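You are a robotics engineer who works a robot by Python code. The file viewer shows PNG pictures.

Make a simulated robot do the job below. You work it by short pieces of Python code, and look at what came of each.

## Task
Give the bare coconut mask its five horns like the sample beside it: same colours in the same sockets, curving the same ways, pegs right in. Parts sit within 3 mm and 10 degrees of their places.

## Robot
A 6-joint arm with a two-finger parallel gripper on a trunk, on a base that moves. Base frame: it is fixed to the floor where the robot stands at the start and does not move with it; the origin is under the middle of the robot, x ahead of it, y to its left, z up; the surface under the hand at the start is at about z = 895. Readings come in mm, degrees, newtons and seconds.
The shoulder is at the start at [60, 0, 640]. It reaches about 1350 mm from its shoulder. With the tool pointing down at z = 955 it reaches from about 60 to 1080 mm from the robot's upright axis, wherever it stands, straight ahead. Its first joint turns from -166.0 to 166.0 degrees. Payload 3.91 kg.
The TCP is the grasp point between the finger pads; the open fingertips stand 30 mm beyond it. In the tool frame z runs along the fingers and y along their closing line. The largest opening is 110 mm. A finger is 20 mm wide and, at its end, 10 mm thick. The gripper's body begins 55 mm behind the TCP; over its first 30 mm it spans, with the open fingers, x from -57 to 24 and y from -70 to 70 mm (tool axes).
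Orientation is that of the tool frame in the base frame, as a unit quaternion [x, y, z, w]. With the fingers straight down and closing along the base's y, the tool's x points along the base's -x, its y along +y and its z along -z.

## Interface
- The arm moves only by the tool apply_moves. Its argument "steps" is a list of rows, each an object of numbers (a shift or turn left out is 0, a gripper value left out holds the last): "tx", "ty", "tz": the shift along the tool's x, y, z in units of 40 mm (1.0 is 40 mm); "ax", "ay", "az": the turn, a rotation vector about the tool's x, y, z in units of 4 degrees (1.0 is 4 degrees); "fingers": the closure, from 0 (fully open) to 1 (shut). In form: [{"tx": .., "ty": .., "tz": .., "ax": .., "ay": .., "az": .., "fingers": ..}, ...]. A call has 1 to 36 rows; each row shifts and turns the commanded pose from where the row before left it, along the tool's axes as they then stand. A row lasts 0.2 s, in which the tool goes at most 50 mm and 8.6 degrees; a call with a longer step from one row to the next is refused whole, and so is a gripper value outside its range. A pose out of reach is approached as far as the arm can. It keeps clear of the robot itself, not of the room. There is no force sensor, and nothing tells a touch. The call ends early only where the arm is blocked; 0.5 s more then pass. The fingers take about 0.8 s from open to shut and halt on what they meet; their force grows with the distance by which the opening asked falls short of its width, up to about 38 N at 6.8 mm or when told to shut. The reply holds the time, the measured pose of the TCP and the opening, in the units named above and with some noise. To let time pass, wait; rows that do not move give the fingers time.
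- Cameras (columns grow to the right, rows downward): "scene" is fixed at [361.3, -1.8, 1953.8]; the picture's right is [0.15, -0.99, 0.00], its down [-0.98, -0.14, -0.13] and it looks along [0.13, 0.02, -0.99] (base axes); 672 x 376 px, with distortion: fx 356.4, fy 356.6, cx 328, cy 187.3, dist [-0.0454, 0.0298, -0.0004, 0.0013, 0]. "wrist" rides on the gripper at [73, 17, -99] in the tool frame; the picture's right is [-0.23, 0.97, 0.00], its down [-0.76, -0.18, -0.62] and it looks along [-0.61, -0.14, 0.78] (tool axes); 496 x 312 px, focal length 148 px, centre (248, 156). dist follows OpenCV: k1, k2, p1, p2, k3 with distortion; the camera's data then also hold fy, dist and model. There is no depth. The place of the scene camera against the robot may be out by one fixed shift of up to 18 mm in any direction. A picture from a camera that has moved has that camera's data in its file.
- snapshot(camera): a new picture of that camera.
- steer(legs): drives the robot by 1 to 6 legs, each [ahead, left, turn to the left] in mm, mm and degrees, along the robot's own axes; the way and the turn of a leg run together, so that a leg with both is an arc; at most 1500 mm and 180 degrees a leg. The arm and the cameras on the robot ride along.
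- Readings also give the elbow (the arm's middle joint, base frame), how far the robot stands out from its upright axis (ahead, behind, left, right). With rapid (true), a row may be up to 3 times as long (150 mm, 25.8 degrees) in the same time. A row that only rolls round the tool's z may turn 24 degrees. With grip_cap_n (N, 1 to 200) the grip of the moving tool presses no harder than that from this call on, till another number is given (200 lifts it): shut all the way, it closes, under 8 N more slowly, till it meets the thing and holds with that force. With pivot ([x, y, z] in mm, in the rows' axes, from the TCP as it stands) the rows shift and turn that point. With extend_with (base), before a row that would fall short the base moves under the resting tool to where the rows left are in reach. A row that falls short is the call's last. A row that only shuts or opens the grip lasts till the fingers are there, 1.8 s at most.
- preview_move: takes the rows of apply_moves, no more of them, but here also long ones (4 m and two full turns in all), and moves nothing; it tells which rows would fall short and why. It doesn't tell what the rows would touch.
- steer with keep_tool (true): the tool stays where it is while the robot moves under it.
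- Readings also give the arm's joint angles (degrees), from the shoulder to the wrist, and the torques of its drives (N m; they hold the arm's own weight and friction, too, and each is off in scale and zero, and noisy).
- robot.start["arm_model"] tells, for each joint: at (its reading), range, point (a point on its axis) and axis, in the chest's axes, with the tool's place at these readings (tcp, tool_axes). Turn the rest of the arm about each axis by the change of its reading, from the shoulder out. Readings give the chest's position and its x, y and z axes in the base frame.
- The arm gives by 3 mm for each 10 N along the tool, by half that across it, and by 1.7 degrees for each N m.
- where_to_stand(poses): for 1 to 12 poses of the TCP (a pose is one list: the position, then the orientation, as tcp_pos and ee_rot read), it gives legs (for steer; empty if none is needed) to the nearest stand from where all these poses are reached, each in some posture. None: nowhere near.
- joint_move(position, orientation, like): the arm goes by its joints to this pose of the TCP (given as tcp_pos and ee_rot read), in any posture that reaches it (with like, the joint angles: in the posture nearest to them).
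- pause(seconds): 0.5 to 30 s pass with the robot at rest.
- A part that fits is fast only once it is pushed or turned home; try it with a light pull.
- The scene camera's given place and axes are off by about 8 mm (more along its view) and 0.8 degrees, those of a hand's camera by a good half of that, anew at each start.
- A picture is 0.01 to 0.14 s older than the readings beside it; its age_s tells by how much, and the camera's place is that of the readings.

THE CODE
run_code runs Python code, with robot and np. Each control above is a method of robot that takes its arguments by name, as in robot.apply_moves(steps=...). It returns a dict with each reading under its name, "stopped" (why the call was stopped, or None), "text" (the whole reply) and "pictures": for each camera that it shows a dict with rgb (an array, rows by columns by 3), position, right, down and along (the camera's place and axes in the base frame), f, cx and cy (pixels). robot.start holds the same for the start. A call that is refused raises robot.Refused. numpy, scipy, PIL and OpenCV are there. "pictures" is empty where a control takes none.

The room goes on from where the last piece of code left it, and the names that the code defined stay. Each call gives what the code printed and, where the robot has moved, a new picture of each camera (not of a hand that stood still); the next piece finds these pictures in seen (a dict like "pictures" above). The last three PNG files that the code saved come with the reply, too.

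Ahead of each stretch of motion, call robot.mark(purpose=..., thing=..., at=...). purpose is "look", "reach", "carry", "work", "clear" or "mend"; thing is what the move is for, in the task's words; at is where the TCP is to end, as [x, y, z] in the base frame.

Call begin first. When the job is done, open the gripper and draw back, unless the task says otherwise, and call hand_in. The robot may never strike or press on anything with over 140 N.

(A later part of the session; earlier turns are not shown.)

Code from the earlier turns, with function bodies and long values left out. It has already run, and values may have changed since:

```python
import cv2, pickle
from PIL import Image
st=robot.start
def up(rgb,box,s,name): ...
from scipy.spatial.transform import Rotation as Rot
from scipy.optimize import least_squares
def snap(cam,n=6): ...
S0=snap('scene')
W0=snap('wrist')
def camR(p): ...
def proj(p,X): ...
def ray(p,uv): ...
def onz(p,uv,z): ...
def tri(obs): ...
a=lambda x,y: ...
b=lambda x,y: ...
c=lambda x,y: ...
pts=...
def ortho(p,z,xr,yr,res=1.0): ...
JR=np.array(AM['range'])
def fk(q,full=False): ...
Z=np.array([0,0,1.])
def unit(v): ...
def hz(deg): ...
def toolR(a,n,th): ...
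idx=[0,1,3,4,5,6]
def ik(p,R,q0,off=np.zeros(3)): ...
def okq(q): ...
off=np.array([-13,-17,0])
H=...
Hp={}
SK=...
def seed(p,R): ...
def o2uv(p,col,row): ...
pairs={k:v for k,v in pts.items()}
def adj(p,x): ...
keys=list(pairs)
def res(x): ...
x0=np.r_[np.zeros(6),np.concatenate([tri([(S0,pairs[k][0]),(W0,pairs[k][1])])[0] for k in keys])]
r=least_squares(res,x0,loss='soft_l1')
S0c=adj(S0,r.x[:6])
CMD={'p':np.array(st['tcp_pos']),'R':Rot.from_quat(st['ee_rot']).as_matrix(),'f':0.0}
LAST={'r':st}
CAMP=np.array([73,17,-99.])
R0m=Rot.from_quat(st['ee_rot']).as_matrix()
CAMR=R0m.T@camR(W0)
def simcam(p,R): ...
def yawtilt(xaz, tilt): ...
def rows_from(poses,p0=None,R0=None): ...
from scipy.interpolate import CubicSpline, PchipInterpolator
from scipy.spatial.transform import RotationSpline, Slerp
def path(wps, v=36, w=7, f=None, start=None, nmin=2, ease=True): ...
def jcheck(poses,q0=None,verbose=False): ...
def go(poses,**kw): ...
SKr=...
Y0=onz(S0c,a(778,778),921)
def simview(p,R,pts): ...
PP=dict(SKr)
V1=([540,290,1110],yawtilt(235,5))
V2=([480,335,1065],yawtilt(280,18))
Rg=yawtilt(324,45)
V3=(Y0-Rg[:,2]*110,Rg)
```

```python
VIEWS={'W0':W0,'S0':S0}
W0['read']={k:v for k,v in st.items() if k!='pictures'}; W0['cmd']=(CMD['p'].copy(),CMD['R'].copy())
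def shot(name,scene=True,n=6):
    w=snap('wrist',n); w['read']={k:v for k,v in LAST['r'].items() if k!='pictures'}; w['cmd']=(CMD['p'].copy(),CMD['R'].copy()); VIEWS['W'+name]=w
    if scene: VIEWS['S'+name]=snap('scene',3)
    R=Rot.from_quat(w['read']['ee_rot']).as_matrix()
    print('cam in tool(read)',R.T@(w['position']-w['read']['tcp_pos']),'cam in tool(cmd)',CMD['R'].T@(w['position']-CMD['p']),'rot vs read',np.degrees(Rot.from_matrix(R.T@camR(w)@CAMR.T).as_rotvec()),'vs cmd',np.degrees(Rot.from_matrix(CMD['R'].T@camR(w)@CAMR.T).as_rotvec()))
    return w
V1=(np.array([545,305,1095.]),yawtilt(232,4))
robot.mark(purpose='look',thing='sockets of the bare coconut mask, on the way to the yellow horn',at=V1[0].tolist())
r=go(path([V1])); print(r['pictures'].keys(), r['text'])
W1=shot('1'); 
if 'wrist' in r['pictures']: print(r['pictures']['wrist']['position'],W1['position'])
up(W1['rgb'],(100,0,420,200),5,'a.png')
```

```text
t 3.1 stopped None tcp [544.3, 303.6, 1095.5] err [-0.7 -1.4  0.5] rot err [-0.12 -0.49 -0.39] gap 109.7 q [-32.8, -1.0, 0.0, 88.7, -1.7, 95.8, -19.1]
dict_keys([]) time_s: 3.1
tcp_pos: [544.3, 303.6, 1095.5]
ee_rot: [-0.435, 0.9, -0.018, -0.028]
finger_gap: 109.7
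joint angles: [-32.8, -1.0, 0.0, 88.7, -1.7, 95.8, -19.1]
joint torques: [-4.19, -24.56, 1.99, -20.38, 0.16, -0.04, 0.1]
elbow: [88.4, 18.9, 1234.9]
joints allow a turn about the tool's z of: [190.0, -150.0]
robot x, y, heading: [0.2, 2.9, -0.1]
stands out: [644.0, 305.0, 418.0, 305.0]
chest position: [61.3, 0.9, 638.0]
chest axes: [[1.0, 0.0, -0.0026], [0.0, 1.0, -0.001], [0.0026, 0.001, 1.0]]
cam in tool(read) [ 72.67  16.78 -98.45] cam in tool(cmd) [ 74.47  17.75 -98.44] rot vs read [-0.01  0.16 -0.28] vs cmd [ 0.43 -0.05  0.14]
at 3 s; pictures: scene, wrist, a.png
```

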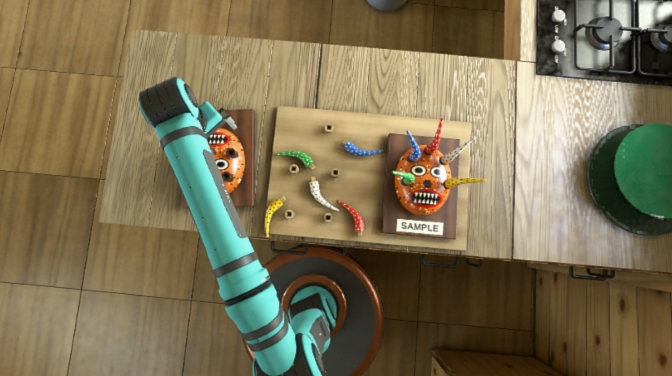

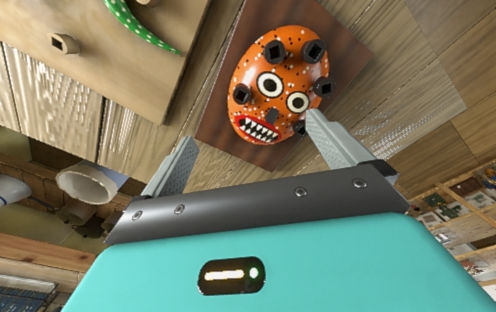

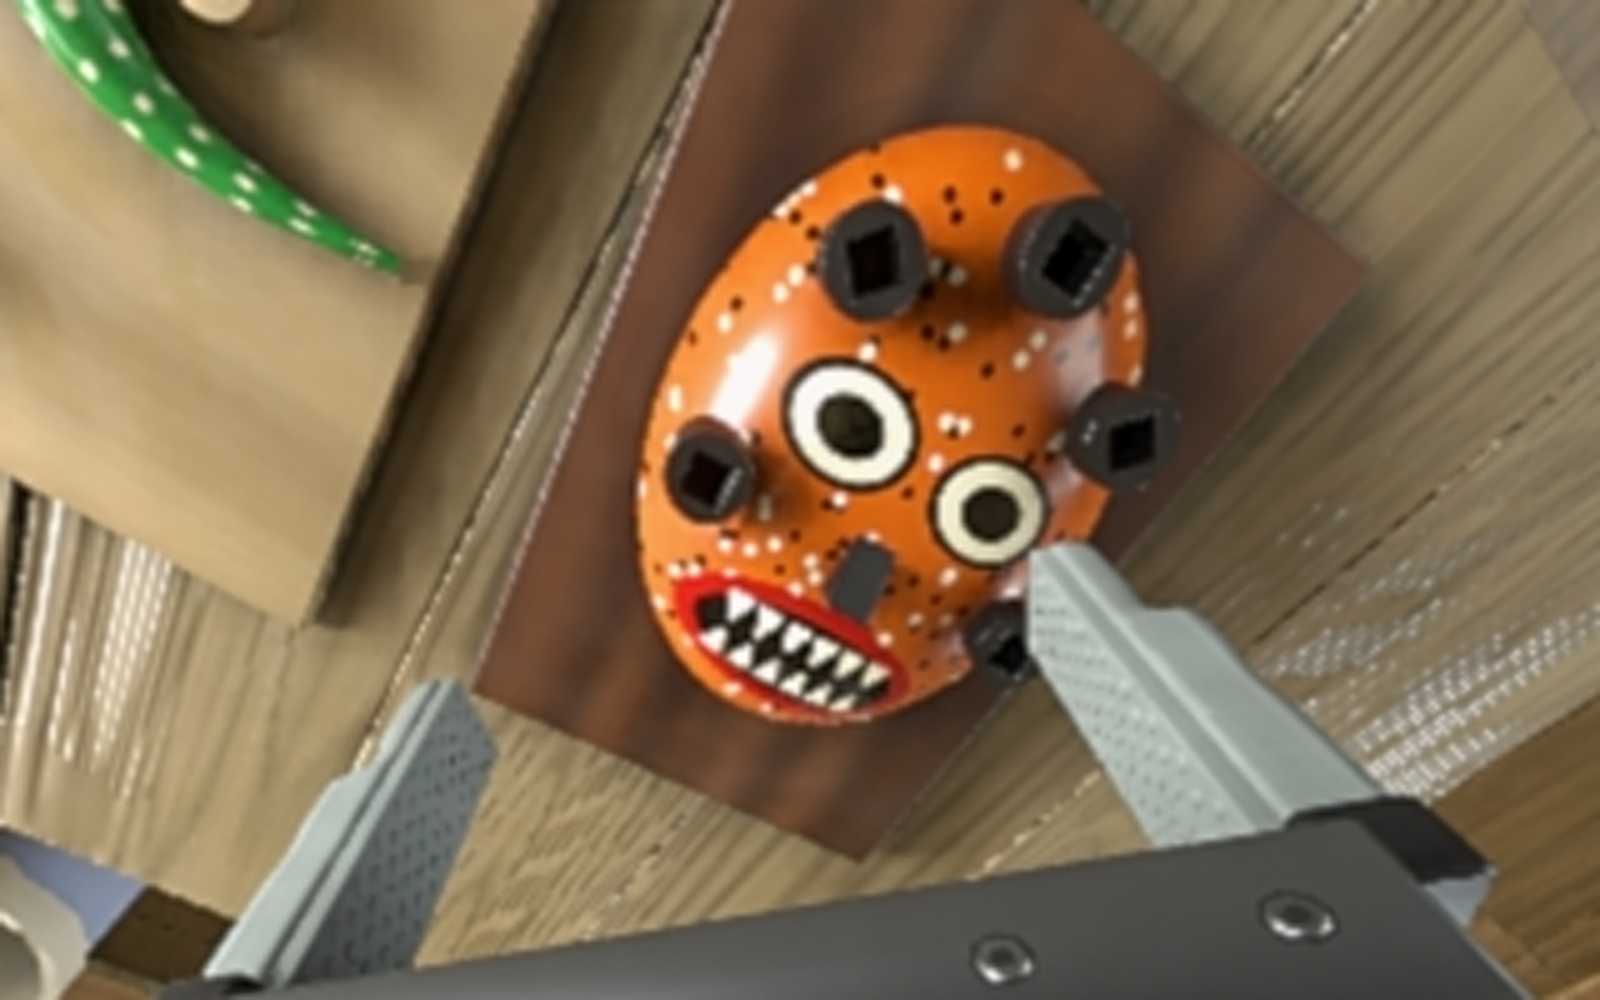

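```python
print(seen['wrist']['position'],W1['position'],W1['poss'].std(0))
S1=VIEWS['S1']
c1=lambda x,y:np.array([100+x/5,y/5])
obs={'green':[(W0,c(1180,40)),(W1,c1(706,474))],'blue':[(S0c,a(392,605)),(W1,c1(873,260))],'red':[(S0c,a(285,667)),(W1,c1(1074,254))],'white':[(S0c,a(173,608)),(W1,c1(1132,440))],
'plinth':[(W0,c(1516,242)),(W1,c1(860,860))],'plinth2':[(W0,c(1127,402)),(W1,c1(472,690))],'matc':[(W0,c(1016,459)),(W1,c1(305,625))],'gtip':[(W0,c(922,192)),(W1,c1(404,270))]}
for k,o in obs.items():
    X,e=tri(o); print(k,X,np.array(e).ravel())
up(S1['rgb'],(190,90,340,250),7,'a.png')
```

```text
[ 489.5  262.8 1198.4] [ 489.5  262.8 1198.4] [0. 0. 0.]
green [537.73 283.22 974.85] [-0.83 -0.36  0.31  0.91]
blue [470.39 284.96 972.04] [ 0.34 -0.25  0.93 -0.16]
red [439.39 322.17 972.53] [ 0.14 -0.01  0.27  0.15]
white [455.53 370.64 970.54] [0.2  0.1  0.17 0.38]
plinth [650.79 464.19 908.96] [-1.05  0.09  0.41  0.53]
plinth2 [684.52 262.41 914.75] [-0.16 -0.05  0.09  0.16]
matc [709.44 191.23 903.06] [ 0.15  0.05 -0.11 -0.17]
gtip [560.9  175.46 915.69] [ 0.22  0.14 -0.13 -0.35]
at 3 s; pictures: a.png
```

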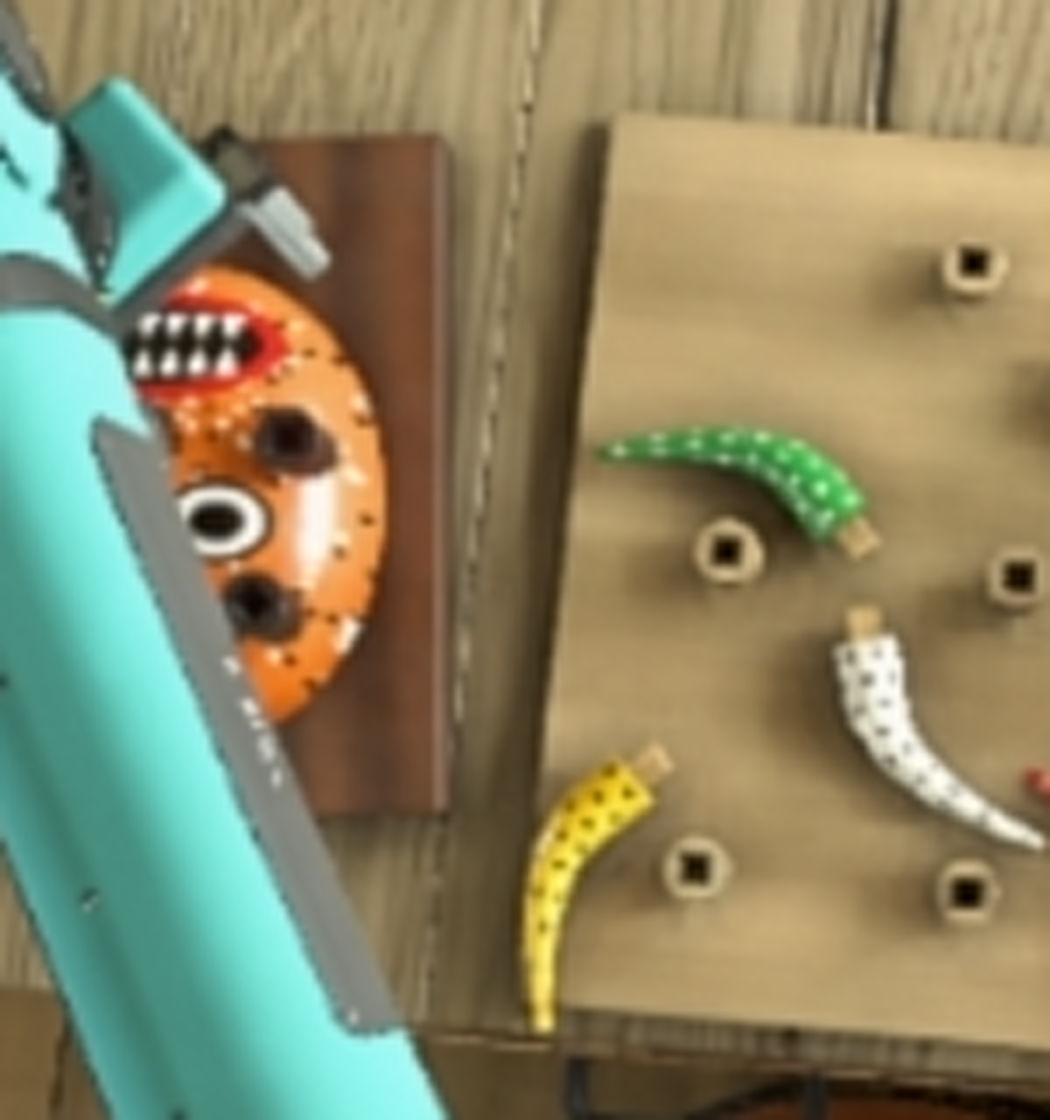

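```python
SKr={'yellow':onz(S0c,a(142,446),972),'white':np.array([455.5,370.6,972]),'red':np.array([439.4,322.2,972]),'blue':np.array([470.4,285,972]),'green':np.array([537.7,283.2,972])}
V2=(np.array([478,345,1035.]),yawtilt(278,13))
print(proj(simcam(*V2),np.array(list(SKr.values()))))
robot.mark(purpose='look',thing='sockets of the bare coconut mask, on the way to the yellow horn',at=V2[0].tolist())
r=go(path([V2])); W2=shot('2')
up(W2['rgb'],(130,20,390,200),6,'a.png')
```

```text
[[225.32 168.18]
 [269.67 149.16]
 [283.08 109.02]
 [253.44  74.38]
 [190.63  78.72]]
t 5.3 stopped None tcp [476.6, 344.0, 1035.4] err [-1.4 -1.   0.4] rot err [-0.17 -0.24  0.02] gap 109.7 q [-43.7, -3.1, 0.0, 97.6, -10.8, 92.9, -54.1]
cam in tool(read) [ 73.93  17.24 -98.16] cam in tool(cmd) [ 74.45  19.16 -98.56] rot vs read [-0.05 -0.03 -0.06] vs cmd [ 0.17  0.17 -0.03]
at 6 s; pictures: scene, wrist, a.png
```

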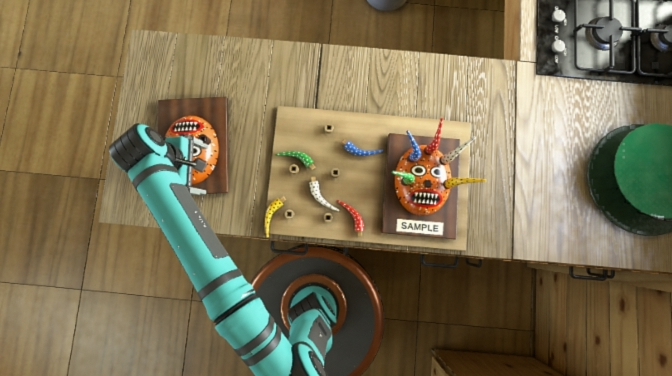

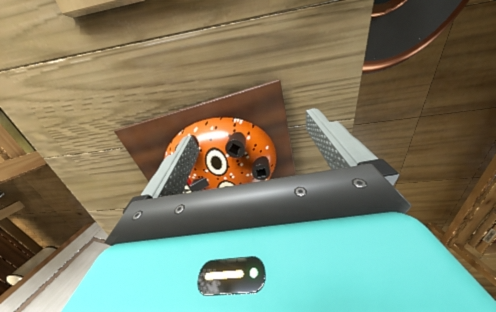

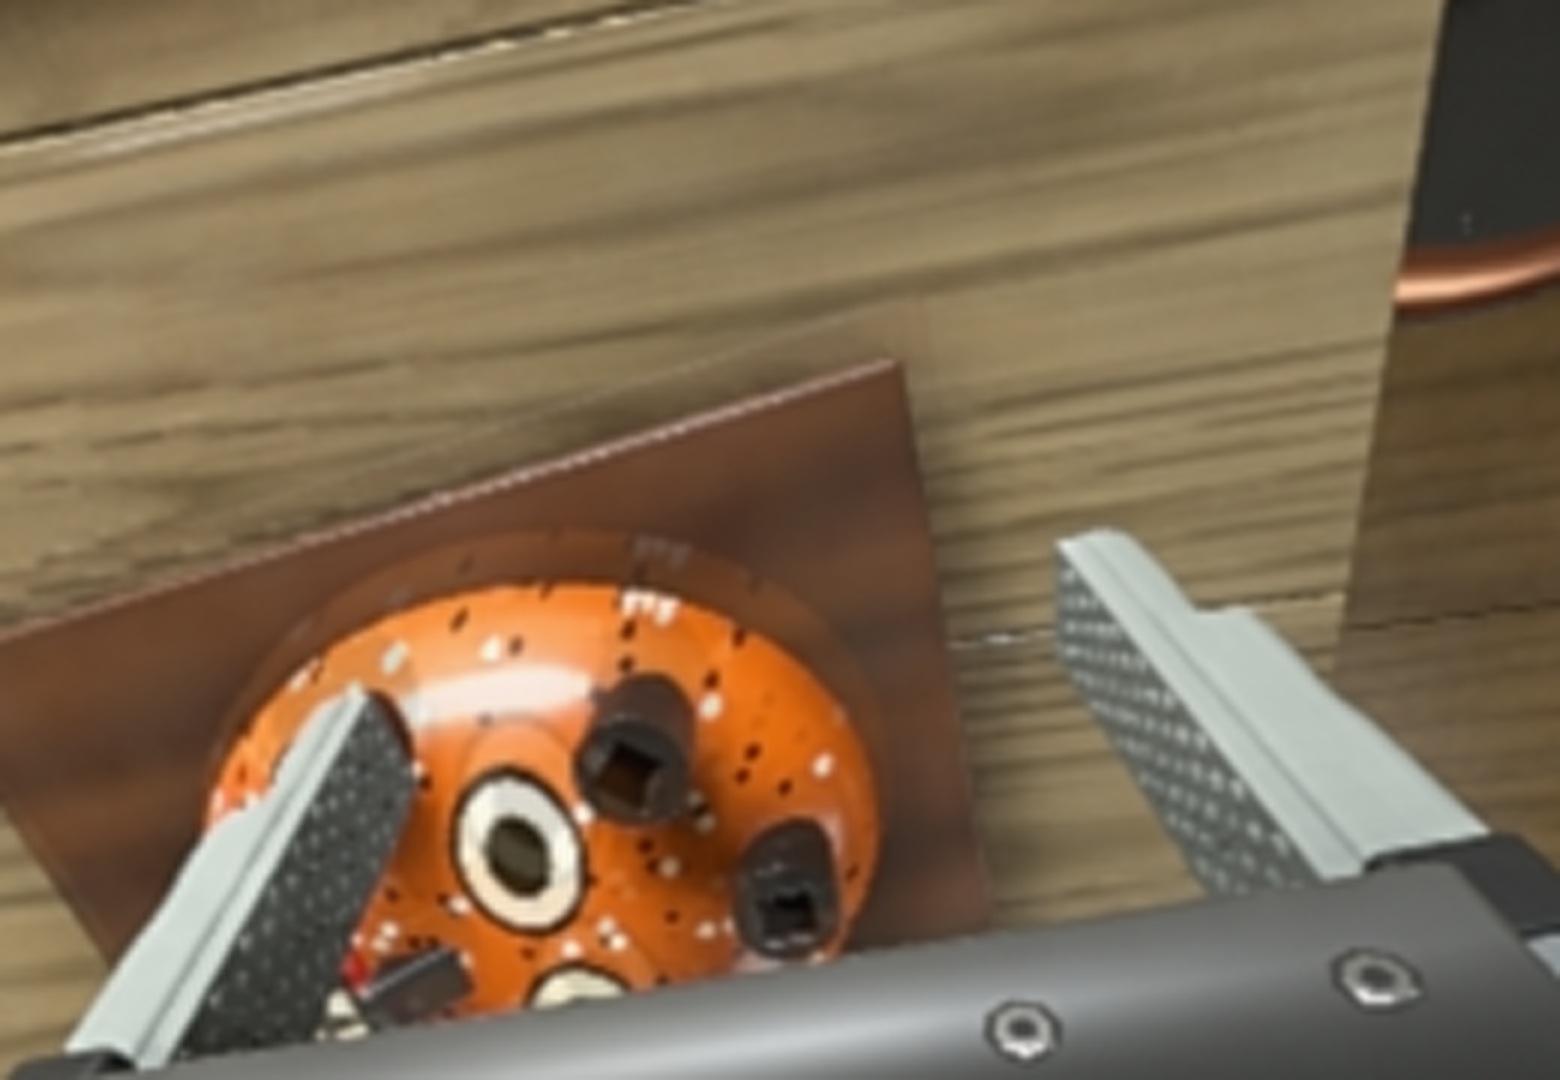

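```python
A=np.array(W2['all']).astype(float)
print([np.abs(A[i]-A[-1])[60:190,110:300].mean().round(2) for i in range(len(A))])
W2old=W2
W2=shot('2')
print(np.abs(W2['rgb'].astype(float)-A[-1])[60:190,110:300].mean())
Image.fromarray(cv2.resize(np.hstack([W2old['all'][0],W2old['all'][1]]),None,fx=1.6,fy=1.6)).save('a.png')
up(W2['rgb'],(100,60,360,200),6,'b.png')
up(VIEWS['S2']['rgb'],(140,80,290,220),7,'c.png')
c2=lambda x,y:np.array([130+x/6,20+y/6])
print('blue',onz(W2,c2(632,775),972),'red',onz(W2,c2(785,915),972),'plinth corner',onz(W2,c2(897,360),912))
```

```text
[np.float64(30.59), np.float64(3.52), np.float64(1.69), np.float64(1.3), np.float64(1.31), np.float64(0.0)]
cam in tool(read) [ 73.98  17.28 -98.17] cam in tool(cmd) [ 74.5   19.2  -98.57] rot vs read [-0.05 -0.03 -0.05] vs cmd [ 0.16  0.17 -0.03]
2.6064237516869095
blue [498.09 365.49 972.  ] red [466.86 402.53 972.  ] plinth corner [434.07 289.47 912.  ]
at 6 s; pictures: a.png, b.png, c.png
```

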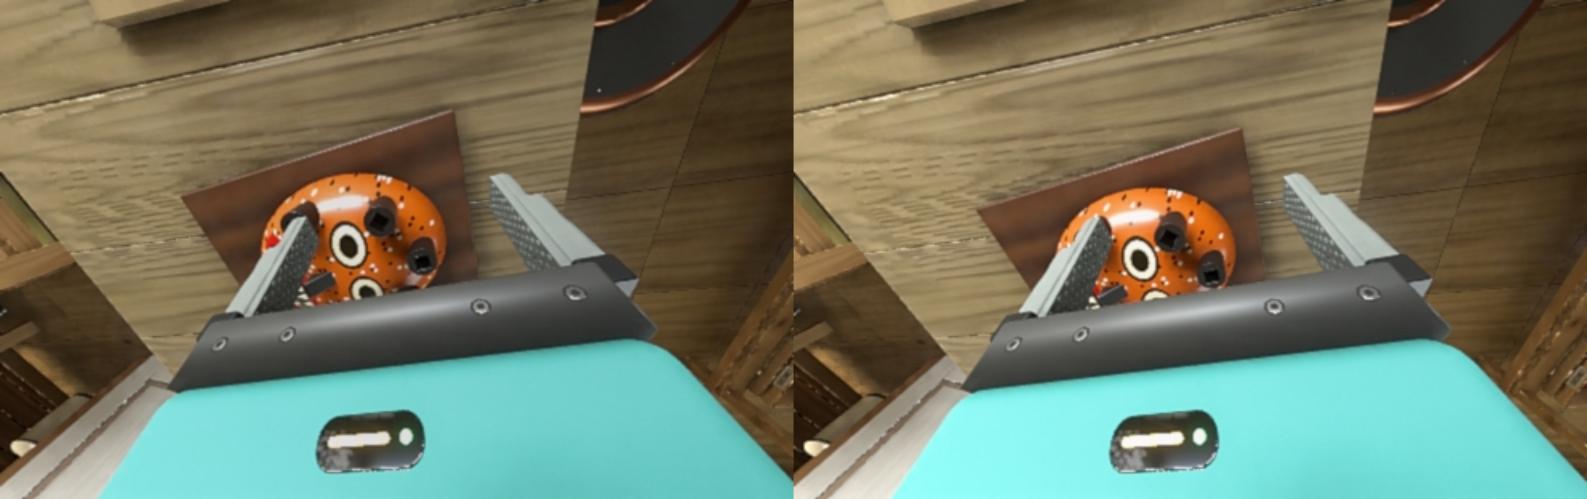

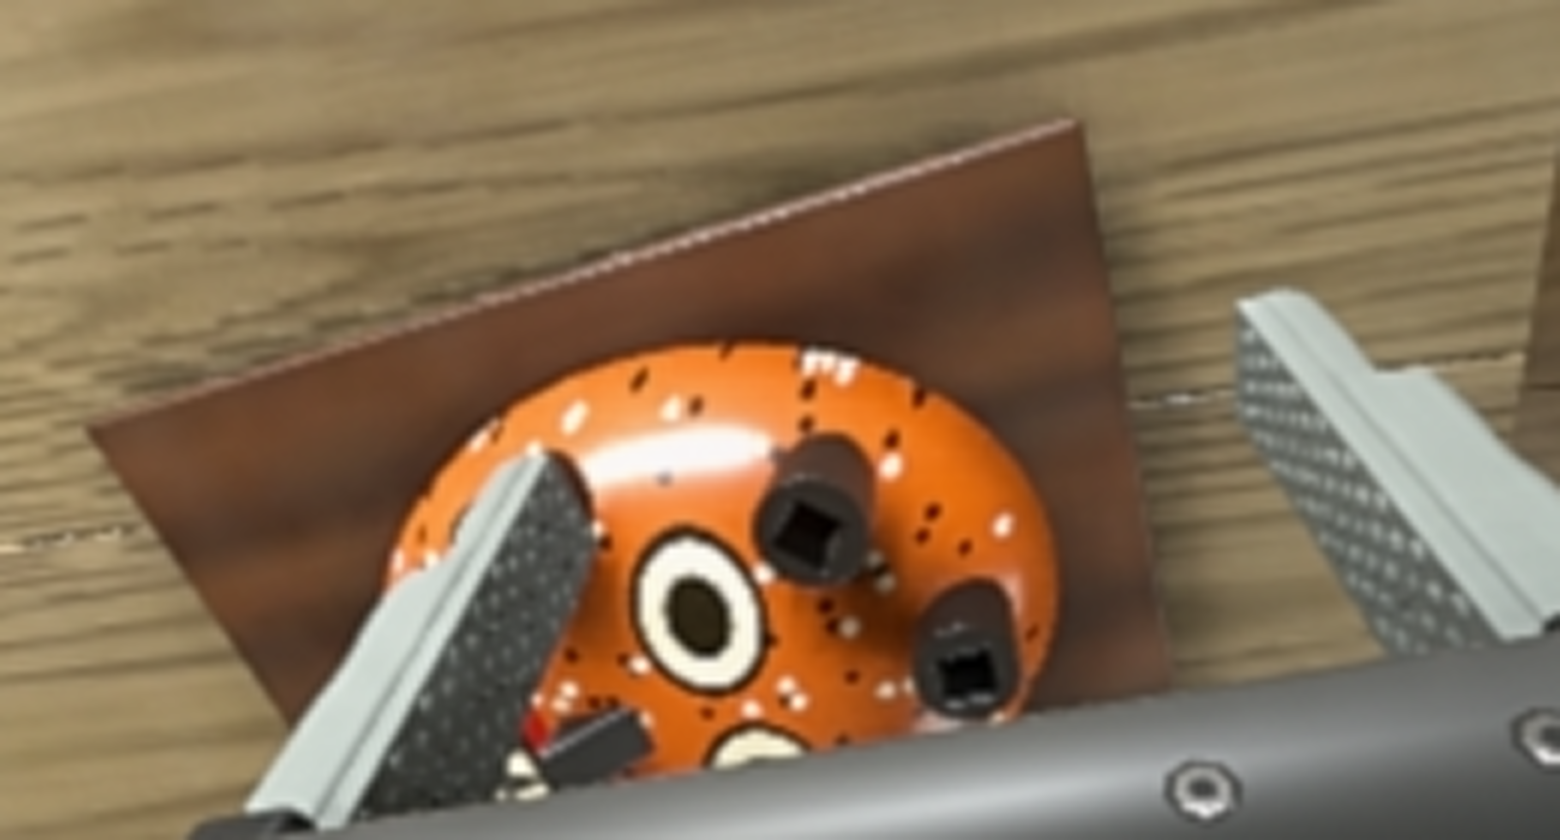

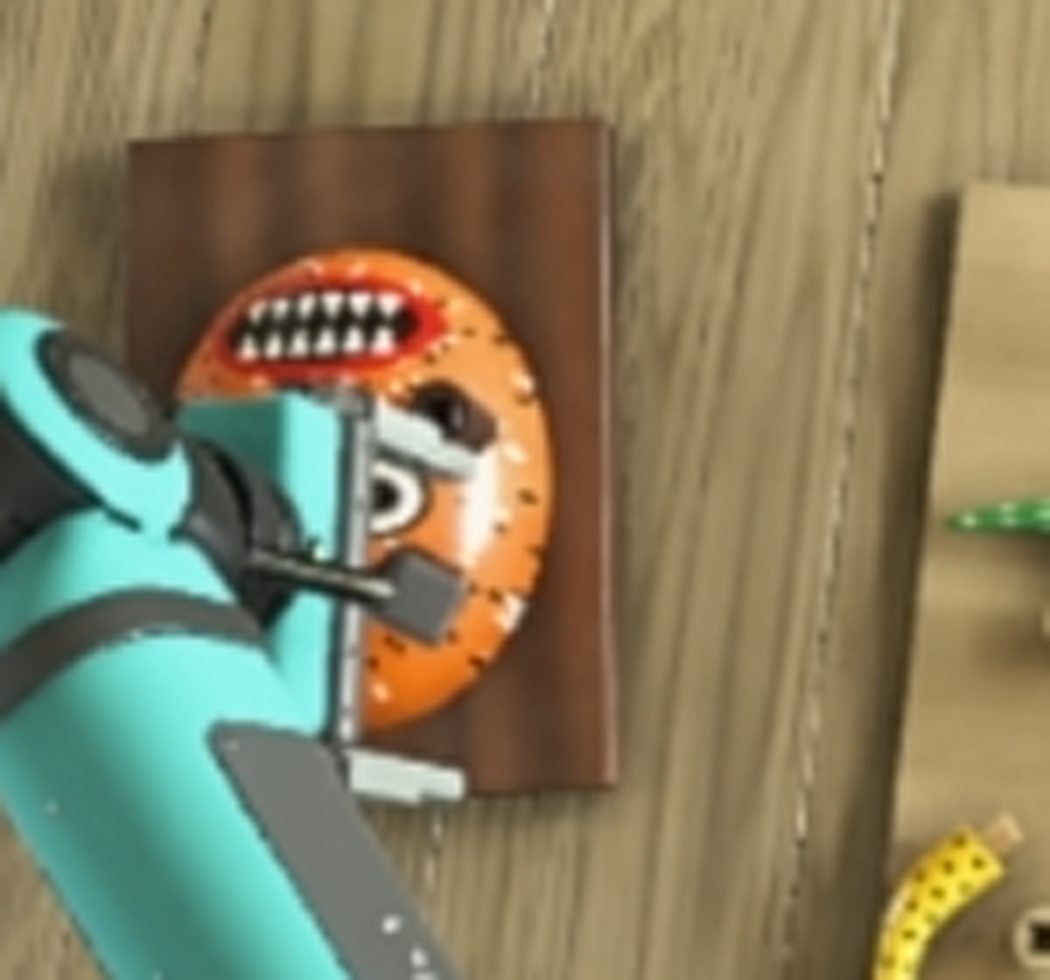

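```python
s1=lambda x,y:np.array([190+x/7,90+y/7])
S1c=dict(S0c); S1c['rgb']=S1['rgb']
Ysh=onz(S1c,s1(637,780),917); Ypeg=onz(S1c,s1(664,754),917); Ytip=onz(S1c,s1(544,1030),908)
print(Ysh,Ypeg,Ytip,np.degrees(np.arctan2(*(Ysh-Ypeg)[1::-1])))
V3=(np.array([380,172,1000.]),yawtilt(322,40))
print(simcam(*V3)['position'],proj(simcam(*V3),np.array([Ysh,Ypeg,Ytip])))
ps=path([(np.array([420,255,1030.]),yawtilt(300,27)),V3]); jcheck(ps)
robot.mark(purpose='reach',thing='yellow horn',at=V3[0].tolist())
r=go(ps); W3=shot('3')
up(W3['rgb'],(130,0,390,200),6,'a.png')
```

```text
[428.16 133.13 917.  ] [440.32 123.95 917.  ] [322.33 155.21 908.  ] 142.95611470818042
[ 363.45  163.35 1122.76] [[249.57 111.06]
 [247.5  100.59]
 [296.06 173.11]]
jmin [-50. -26.   0.  99. -40.  82. -86.] jmax [-44.  -4.   0. 124. -12.  93. -56.] maxstep [1. 3. 0. 4. 4. 3. 4.] ok True
t 8.6 stopped None tcp [379.5, 169.8, 1000.8] err [-0.5 -2.2  0.8] rot err [-0.09 -0.06 -0.04] gap 109.7 q [-49.4, -25.9, 0.0, 124.4, -40.6, 81.9, -86.4]
cam in tool(read) [ 73.71  16.39 -99.24] cam in tool(cmd) [ 74.78  18.35 -99.38] rot vs read [ 0.05 -0.01 -0.  ] vs cmd [-0.01  0.09  0.01]
at 9 s; pictures: scene, wrist, a.png
```

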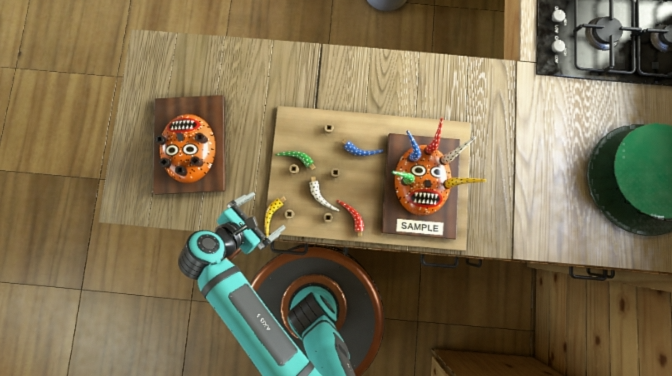

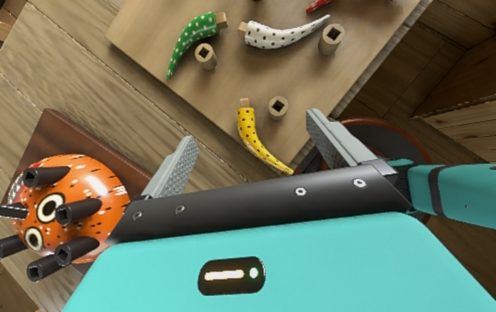

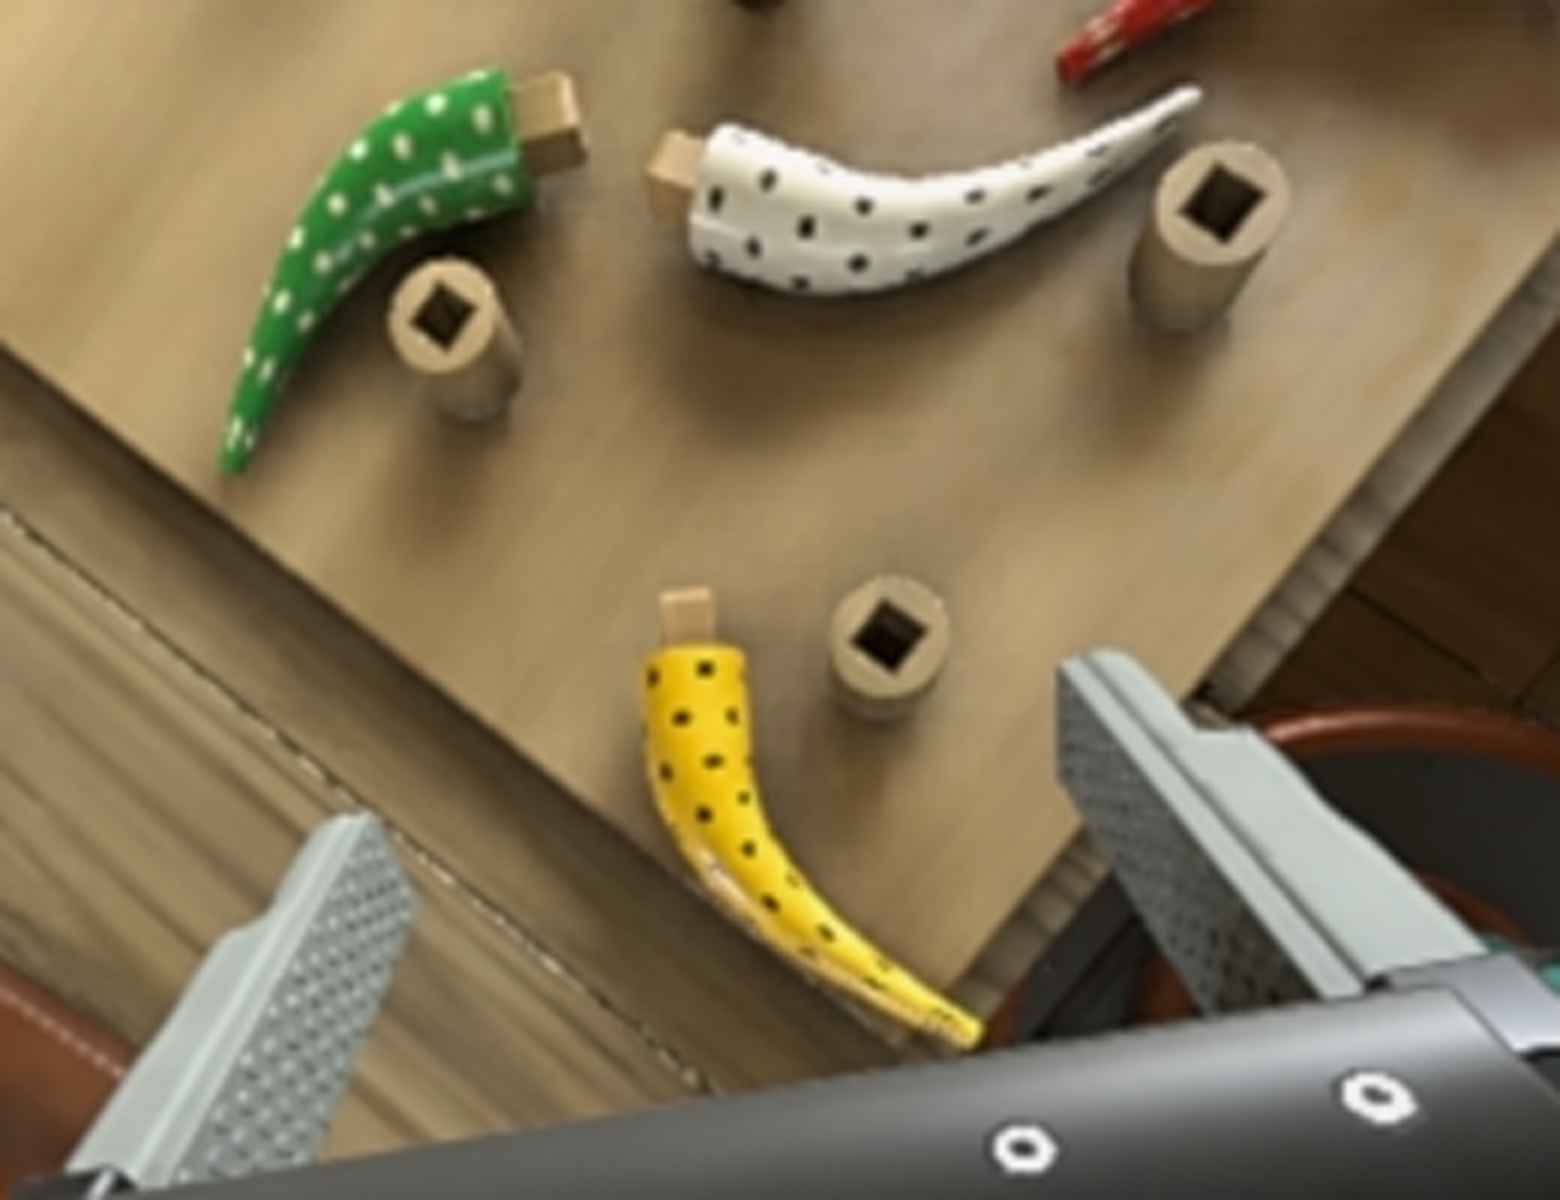

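```python
S3=snap('scene',10); VIEWS['S3']=S3
up(S3['rgb'],(140,85,240,205),10,'a.png')
up(S3['rgb'],(255,100,395,250),8,'b.png')
up(W3['rgb'],(0,90,150,300),6,'c.png')
```

```text
at 9 s; pictures: a.png, b.png, c.png
```

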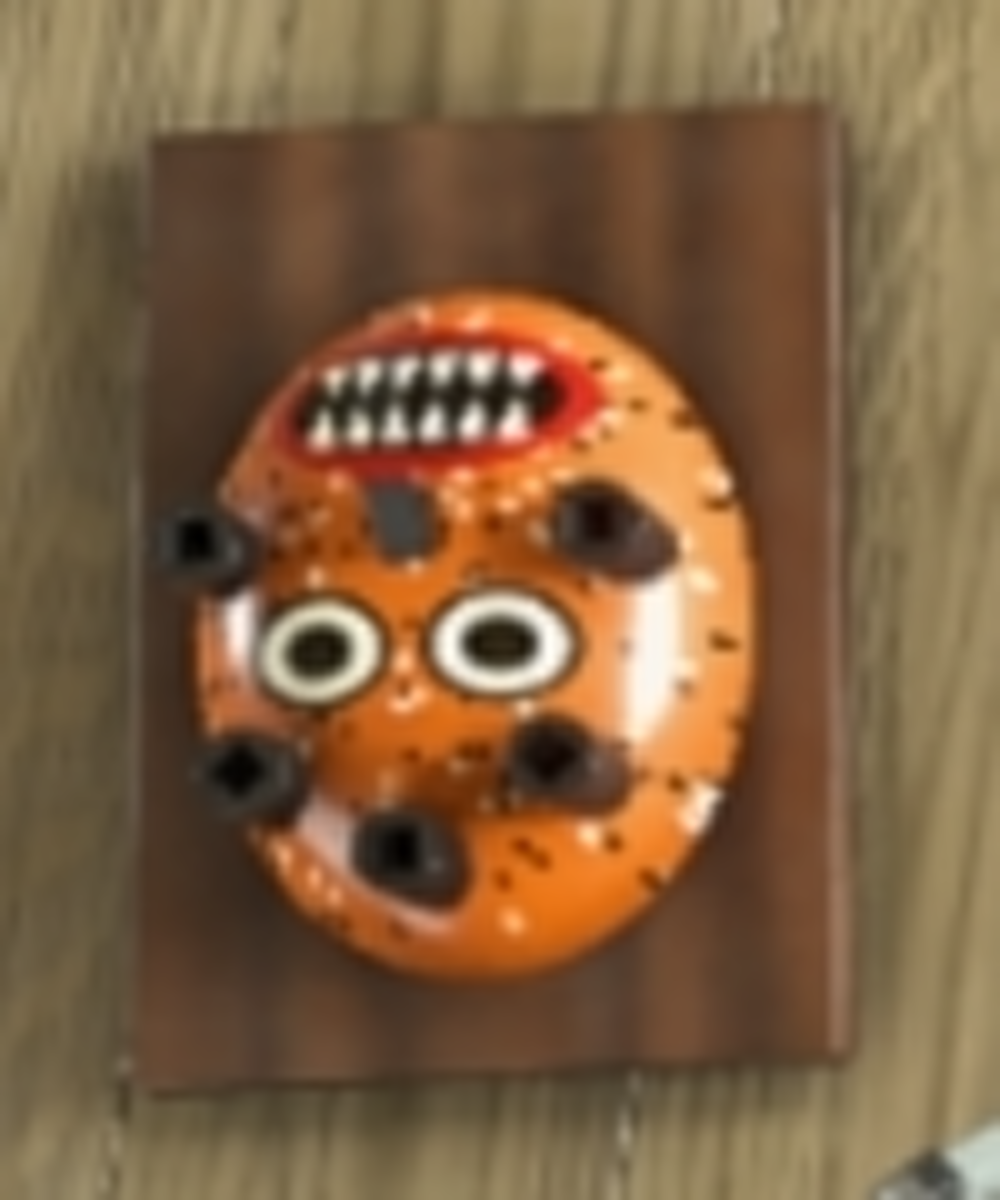

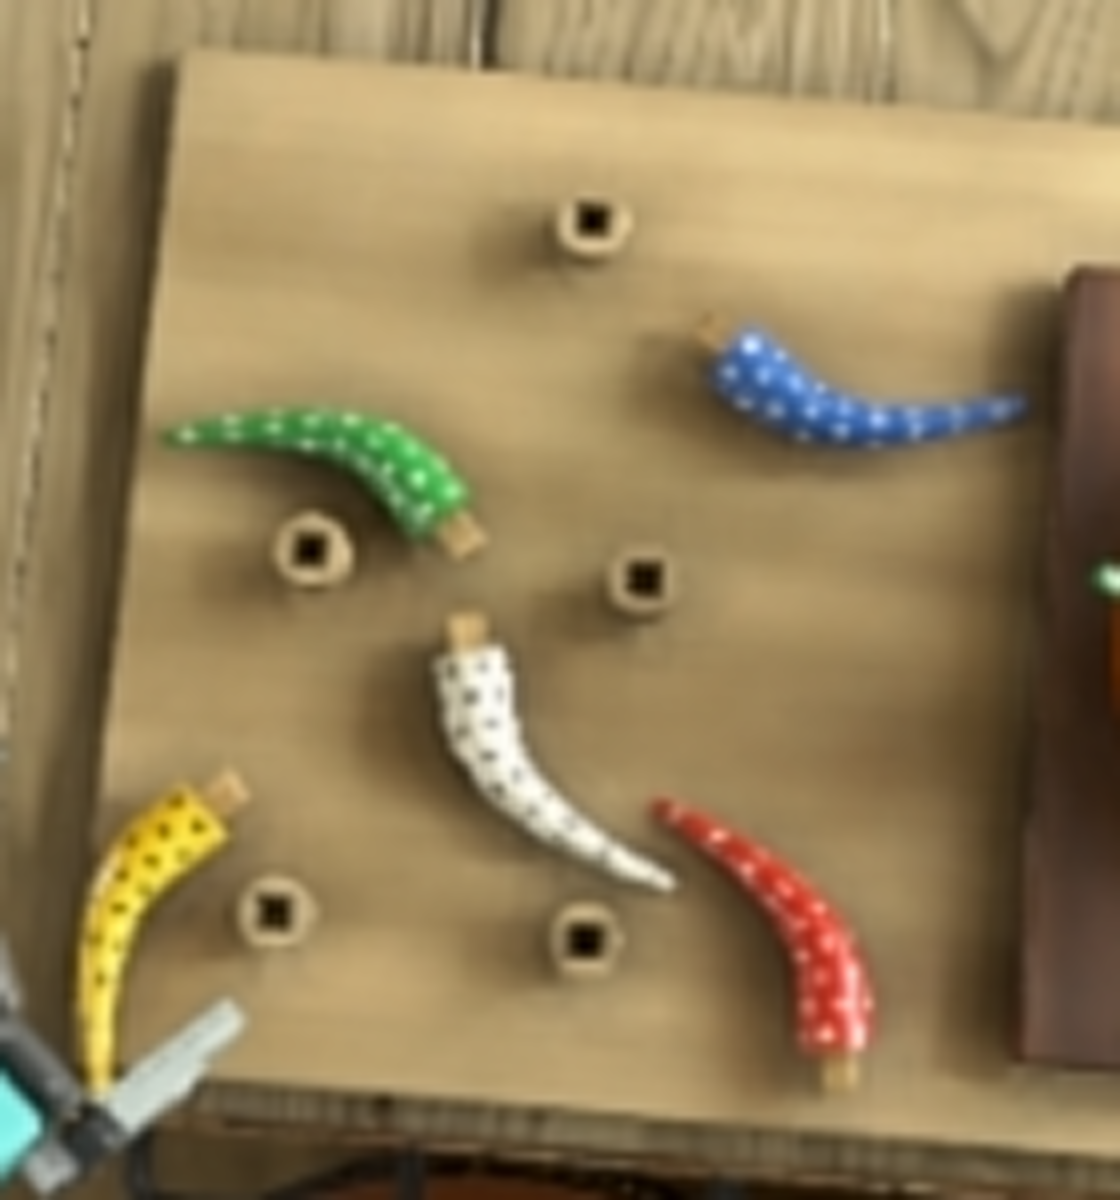

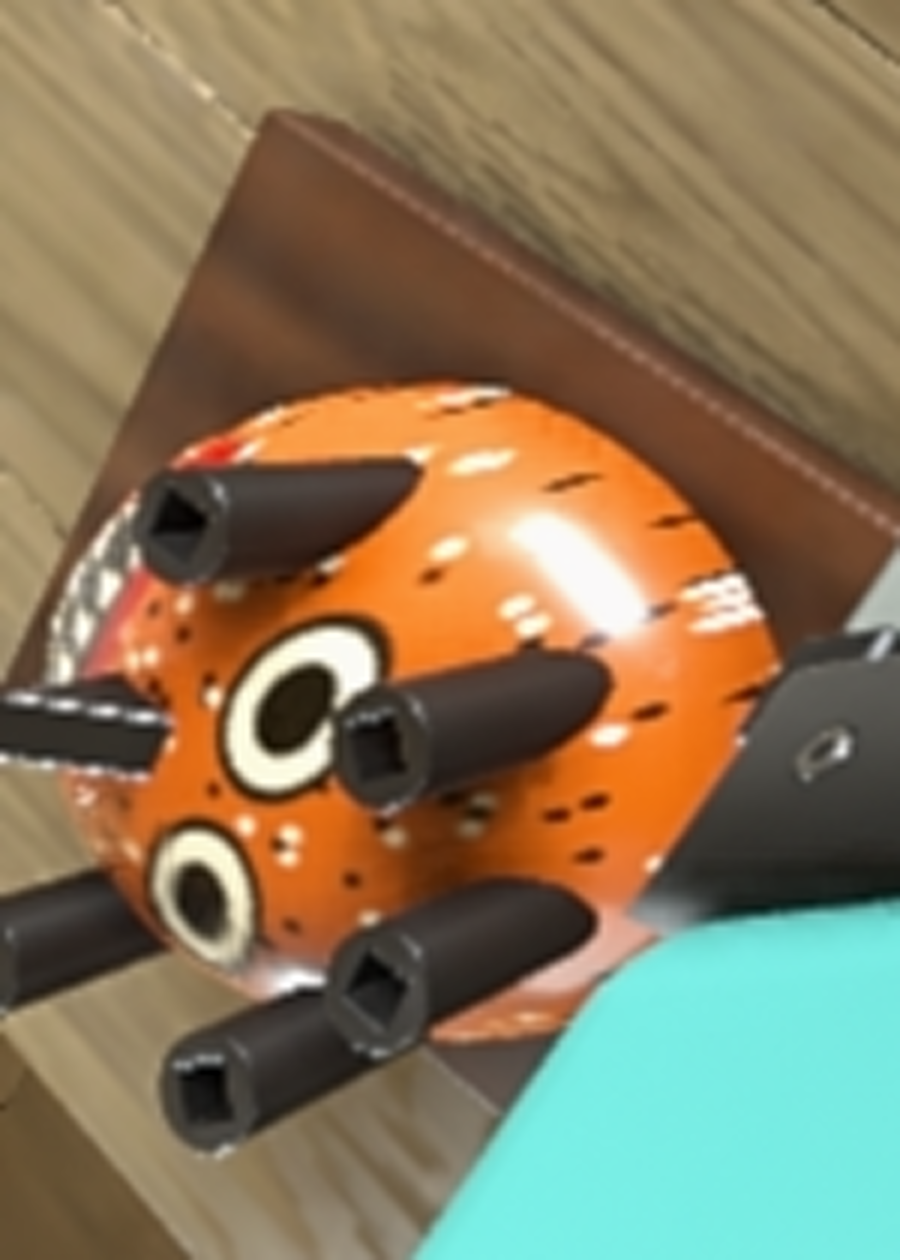

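```python
def gray(p): return p['rgb'].astype(np.float32).mean(2)
def blob(p,uv,rad,sign=-1,frac=.5):
    s=8; x0=int(uv[0]-rad-2); y0=int(uv[1]-rad-2); n=int(2*rad+5)
    g=cv2.getRectSubPix(gray(p),(n,n),(x0+(n-1)/2,y0+(n-1)/2))*sign
    G=cv2.resize(g,None,fx=s,fy=s,interpolation=cv2.INTER_CUBIC)
    yy,xx=np.mgrid[:G.shape[0],:G.shape[1]]; U=x0+(xx+.5)/s; V=y0+(yy+.5)/s
    d=np.hypot(U-uv[0],V-uv[1]); pk=G[d<rad*.5].max(); bg=np.median(G[(d<rad)&(d>rad*.8)])
    m=((G>bg+(pk-bg)*frac)&(d<rad)).astype(np.uint8); nl,lab=cv2.connectedComponents(m)
    i=np.argmax(np.where(d<rad*.5,G,-1e9)); m=lab==lab.ravel()[i]
    return np.array([U[m].mean(),V[m].mean()])
c3=lambda x,y:np.array([130+x/6,y/6]); c3m=lambda x,y:np.array([x/6,90+y/6]); c2b=lambda x,y:np.array([100+x/6,60+y/6])
sm=lambda x,y:np.array([140+x/10,85+y/10]); sb=lambda x,y:np.array([255+x/8,100+y/8])
B=lambda n,uv,r,s=-1:(n,blob(VIEWS[n],uv,r,s))
OBS={ # static points
'h1':[B('S3',sb(592,218),3.6),B('W0',c(741,457),4),B('W1',np.array([57,44.]),8)],
'h2':[B('S3',sb(310,549),3.6),B('W0',c(762,140),6),B('W3',c3(444,315),7.5)],
'h3':[B('S3',sb(644,580),3.6),B('W0',c(540,231),6)],
'h4':[B('S3',sb(273,912),3.6),B('W3',c3(888,634),8)],
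'h5':[B('S3',sb(584,941),3.6),B('W3',c3(1222,201),8.5)],
'matc':[('S3',sb(186,50)),('W0',c(1016,459)),('W1',c1(305,625)),('W3',np.array([106,36.5]))],
'gtip':[('S3',sb(164,437)),('W0',c(922,192)),('W1',c1(404,270)),('W3',c3(231,473))],
'rtip':[('S3',sb(652,804)),('W0',c(411,30)),('W3',c3(1061,72))],
'wtip':[('S3',sb(677,886)),('W3',c3(1201,94))],
}
MOBS={ # points on the mask
'green':[B('W0',c(1180,40),7),B('W1',c1(706,474),6.5),B('S1',s1(286,438),3.2),B('S3',sm(598,522),3.2),('W3',c3m(180,524))],
'blue':[B('S0',a(392,605),3.2),B('W1',c1(873,260),8),B('W2',c2b(809,535),7),B('S3',sm(549,760),3.2),('W3',c3m(377,750))],
'red':[B('S0',a(285,667),3.2),B('W1',c1(1074,254),8),B('W2',c2b(966,673),6.5),B('S3',sm(399,850),3.2),('W3',c3m(375,993))],
'white':[B('S0',a(173,608),3.2),B('W1',c1(1132,440),7),B('S3',sm(238,773),3.2),('W3',c3m(202,1093))],
'yellow':[B('S0',a(142,446),3.2),B('S3',sm(195,543),3.2)],
'eye1':[B('S0',a(355,520),4.5),B('W1',c1(852,424),9.5),B('W2',c2b(699,613),9),B('S3',sm(499,644),4.5),B('W3',c3m(297,715),11)],
'eye2':[B('S0',a(227,524),4.2),B('W1',c1(991,513),8),B('S3',sm(319,653),4.2),B('W3',c3m(202,899),7.5)],
'sp1':[B('W1',c1(1013,160),3.5,1),B('W2',c2b(1003,525),3.5,1),B('S3',sm(512,920),2.2,1)],
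'sp2':[B('W1',c1(868,351),3,1),B('W2',c2b(763,573),2.2,1)],
'sp3':[B('W1',c1(894,193),2.5,1),B('W2',c2b(891,465),3.5,1),B('W3',c3m(610,736),4.5,1),B('S3',sm(590,836),2.2,1)],
'sp4':[B('W1',c1(725,321),3.5,1),B('W2',c2b(575,415),4,1),B('W3',c3m(447,548),4.5,1)],
'sp5':[B('W1',c1(987,370),2.5),B('W2',c2b(852,676),2.5),B('W3',c3m(352,880),2.5)],
'sp6':[B('W1',c1(996,196),2.5),B('W2',c2b(964,547),2.5),B('W3',c3m(590,856),3.5)],
'pl1':[('W0',c(1516,242)),('W1',c1(860,860)),('S0',a(102,151)),('S3',sm(152,140))],
'pl2':[('W0',c(1127,402)),('W1',c1(472,690)),('W2',c2b(87,428)),('S3',sm(826,104)),('W3',c3m(270,110))],
'pl3':[('W2',c2b(1080,119)),('S3',sm(840,1056))],
'pl4':[('W1',c1(1370,265)),('S3',sm(138,1092)),('S0',a(83,822))],
}
EPOCH={'W0':0,'W1':0,'S0':0,'S1':0}
def wcal(p,x):
    q=dict(p); R0=camR(p); R=R0@Rot.from_rotvec(np.radians(x[3:6])).as_matrix()
    q['position']=p['position']+R0@x[:3]; q['right'],q['down'],q['along']=R.T; return q
MC=np.array([530,420,0.])
def mmove(X,m): return (Rot.from_euler('z',m[2],degrees=True).apply(X-MC))+MC+np.array([m[0],m[1],0])
CAL={'w':np.zeros(6),'s':np.array([2.5,0,-21,-.64,.32,.12]),'m':np.array([-27.5,-80.5,0]),'zt':895.}
def cam(n,C=None):
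    C=C or CAL
    return wcal(VIEWS[n],C['w']) if n[0]=='W' else adj(VIEWS[n],C['s'])
PL=[] # plane matches (viewA,uvA,viewB,uvB,weight matrix, plane name)
def BA(verbose=True):
    ks=list(OBS)+list(MOBS); X0=[]
    for k in OBS: X0.append(tri([(cam(n),u) for n,u in OBS[k]])[0])
    for k in MOBS:
        o=[]
        for n,u in MOBS[k]:
            cc=cam(n)
            if n in EPOCH: cc['position']=cc['position']-np.r_[CAL['m'][:2],0]
            o.append((cc,u))
        X0.append(tri(o)[0])
    names=sorted({n for k in ks for n,_ in {**OBS,**MOBS}[k]}|{m[0] for m in PL}|{m[2] for m in PL})
    def unpack(x): return {'w':x[:6],'s':x[6:12],'m':x[12:15],'zt':x[15]}
    def res(x,rep=False):
        C=unpack(x); cams={n:cam(n,C) for n in names}; r=[C['w'][:3]/3,C['w'][3:]/.4,C['s'][:3]/15,C['s'][3:]/.8,[(C['zt']-895)/5]]
        for i,k in enumerate(ks):
            X=x[16+3*i:19+3*i]; es=[]
            for n,u in (OBS[k] if k in OBS else MOBS[k]):
                XX=mmove(X,C['m']) if (k in MOBS and n in EPOCH) else X
                e=proj(cams[n],XX)[0]-u; sg=.5 if k[:2] in('pl','ma') or 'tip' in k else .2
                r.append(e/sg); es.append(n+str(e.round(1)))
            if rep: print(k,X,*es)
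        for (na,ua,nb,ub,Wm) in PL:
            ca,cb=cams[na],cams[nb]
            d=np.c_[(ua-[ca['cx'],ca['cy']])/ca['f'],np.ones(len(ua))]@camR(ca).T
            X=ca['position']+d*((C['zt']-ca['position'][2])/d[:,2:3])
            e=np.einsum('nij,nj->ni',Wm,proj(cb,X)-ub); r.append(e.ravel())
            if rep: print(na,nb,len(ua),np.sqrt((e**2).mean()))
        return np.concatenate(r)
    x0=np.r_[CAL['w'],CAL['s'],CAL['m'],CAL['zt'],np.concatenate(X0)]
    r=least_squares(res,x0,loss='soft_l1',x_scale='jac',max_nfev=60)
    CAL.update(unpack(r.x)); sd=np.sqrt(np.diag(np.linalg.inv(r.jac.T@r.jac)))
    print(CAL,r.cost,'\nsd',sd[:16]); 
    if verbose: res(r.x,True)
    return {k:r.x[16+3*i:19+3*i] for i,k in enumerate(ks)}
PT=BA()
```

```text
{'w': array([-11.34, -10.48,  11.76,   0.21,   0.31,   0.95]), 's': array([   8.55,   87.71, -117.53,   -4.8 ,   -0.35,   -1.18]), 'm': array([-25.17, -74.7 ,  -1.46]), 'zt': np.float64(895.0)} 275.50993685303854 
sd [ 1.28  1.77  1.17  0.24  0.23  0.38  7.24 14.29  8.47  0.92  0.49  0.34  0.51  0.61  0.27  5.  ]
h1 [647.87  40.89 933.68] S3[0.3 0.1] W0[ 2.  -0.6] W1[-0.1  0.1]
h2 [523.96 116.28 944.46] S3[0.5 0.4] W0[ 0.4 -0.1] W3[-0.  -0.1]
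h3 [529.54  11.41 949.69] S3[ 0.1 -0.1] W0[ 0.  -0.1]
h4 [409.99 112.66 949.76] S3[-0.  -0.1] W3[0. 0.]
h5 [415.34  15.8  945.12] S3[-0.  -0.6] W3[0.1 0. ]
matc [689.96 183.79 921.7 ] S3[-0.5 -0.4] W0[-0.9 -0.1] W1[-4.5  0.1] W3[-0.1  0.8]
gtip [558.02 171.87 924.02] S3[-0.7  0.1] W0[0.4 1.2] W1[-2.3 -0.8] W3[-0.1  2.3]
rtip [460.9   -1.21 929.86] S3[-0. -0.] W0[ 1.5 -0.2] W3[ 0.4 -0.2]
wtip [436.15 -12.54 929.11] S3[-0.  -0.1] W3[0.1 0. ]
green [562.71 346.62 987.14] W0[ 0.2 -0. ] W1[ 0.1 -0.2] S1[-0.7 -0.1] S3[ 1.1 -0. ] W3[-0.  -0.7]
blue [504.32 347.46 986.35] S0[-0.4  0. ] W1[ 0.2 -0.1] W2[-0.   0.3] S3[ 1.4 -0.1] W3[ 0.  -0.7]
red [476.53 380.3  985.8 ] S0[-0.9  0.2] W1[-0.2  0. ] W2[0.6 0.9] S3[0.5 0.4] W3[-0.1 -0.3]
white [490.65 421.49 985.9 ] S0[-1.3 -0.2] W1[-0.7 -0.1] S3[0.2 0. ] W3[0.  0.3]
yellow [ 538.62  429.99 1014.3 ] S0[-0.1  0.2] S3[ 0.1 -0.2]
eye1 [531.24 368.88 975.76] S0[-1.1  0. ] W1[ 0.3 -0.2] W2[-0.2  0.8] S3[0.7 0.2] W3[ 0.  -1.1]
eye2 [523.16 412.17 977.16] S0[-1.4 -0.2] W1[-0.4 -0.2] S3[ 0.1 -0.1] W3[0.  0.2]
sp1 [467.22 361.56 955.66] W1[-0.3  0. ] W2[0.3 0.3] S3[0.1 0.1]
sp2 [517.04 360.94 972.04] W1[ 0.1 -0. ] W2[-0.1 -0. ]
sp3 [489.86 344.38 959.65] W1[0.  0.1] W2[ 0.  -0.1] W3[-0.   0.1] S3[0.7 0.3]
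sp4 [534.9  329.73 969.61] W1[-0.1 -0. ] W2[12.2  1.7] W3[-0.  -1.5]
sp5 [501.26 385.22 976.  ] W1[-0.3 -0.1] W2[-0.   0.9] W3[0.1 0.1]
sp6 [475.54 362.84 962.1 ] W1[-0.4  0.1] W2[0.4 0. ] W3[-0.   0.1]
pl1 [653.22 490.05 947.46] W0[-6.  -2.1] W1[-2.7  0.6] S0[-0.8  0.3] S3[-0.5 -0.4]
pl2 [693.41 330.02 929.93] W0[-0.3 -2.1] W1[-0.7  0. ] W2[-3.6  1.4] S3[-0.6 -0.1] W3[0.6 0.2]
pl3 [447.13 284.32 930.23] W2[-0.1 -0.1] S3[-0.2  0.1]
pl4 [415.67 451.78 940.63] W1[-0.4 -2.2] S3[-0.9 -0.6] S0[-1.4 -0.1]
at 9 s; pictures: none, as the robot has not moved
```

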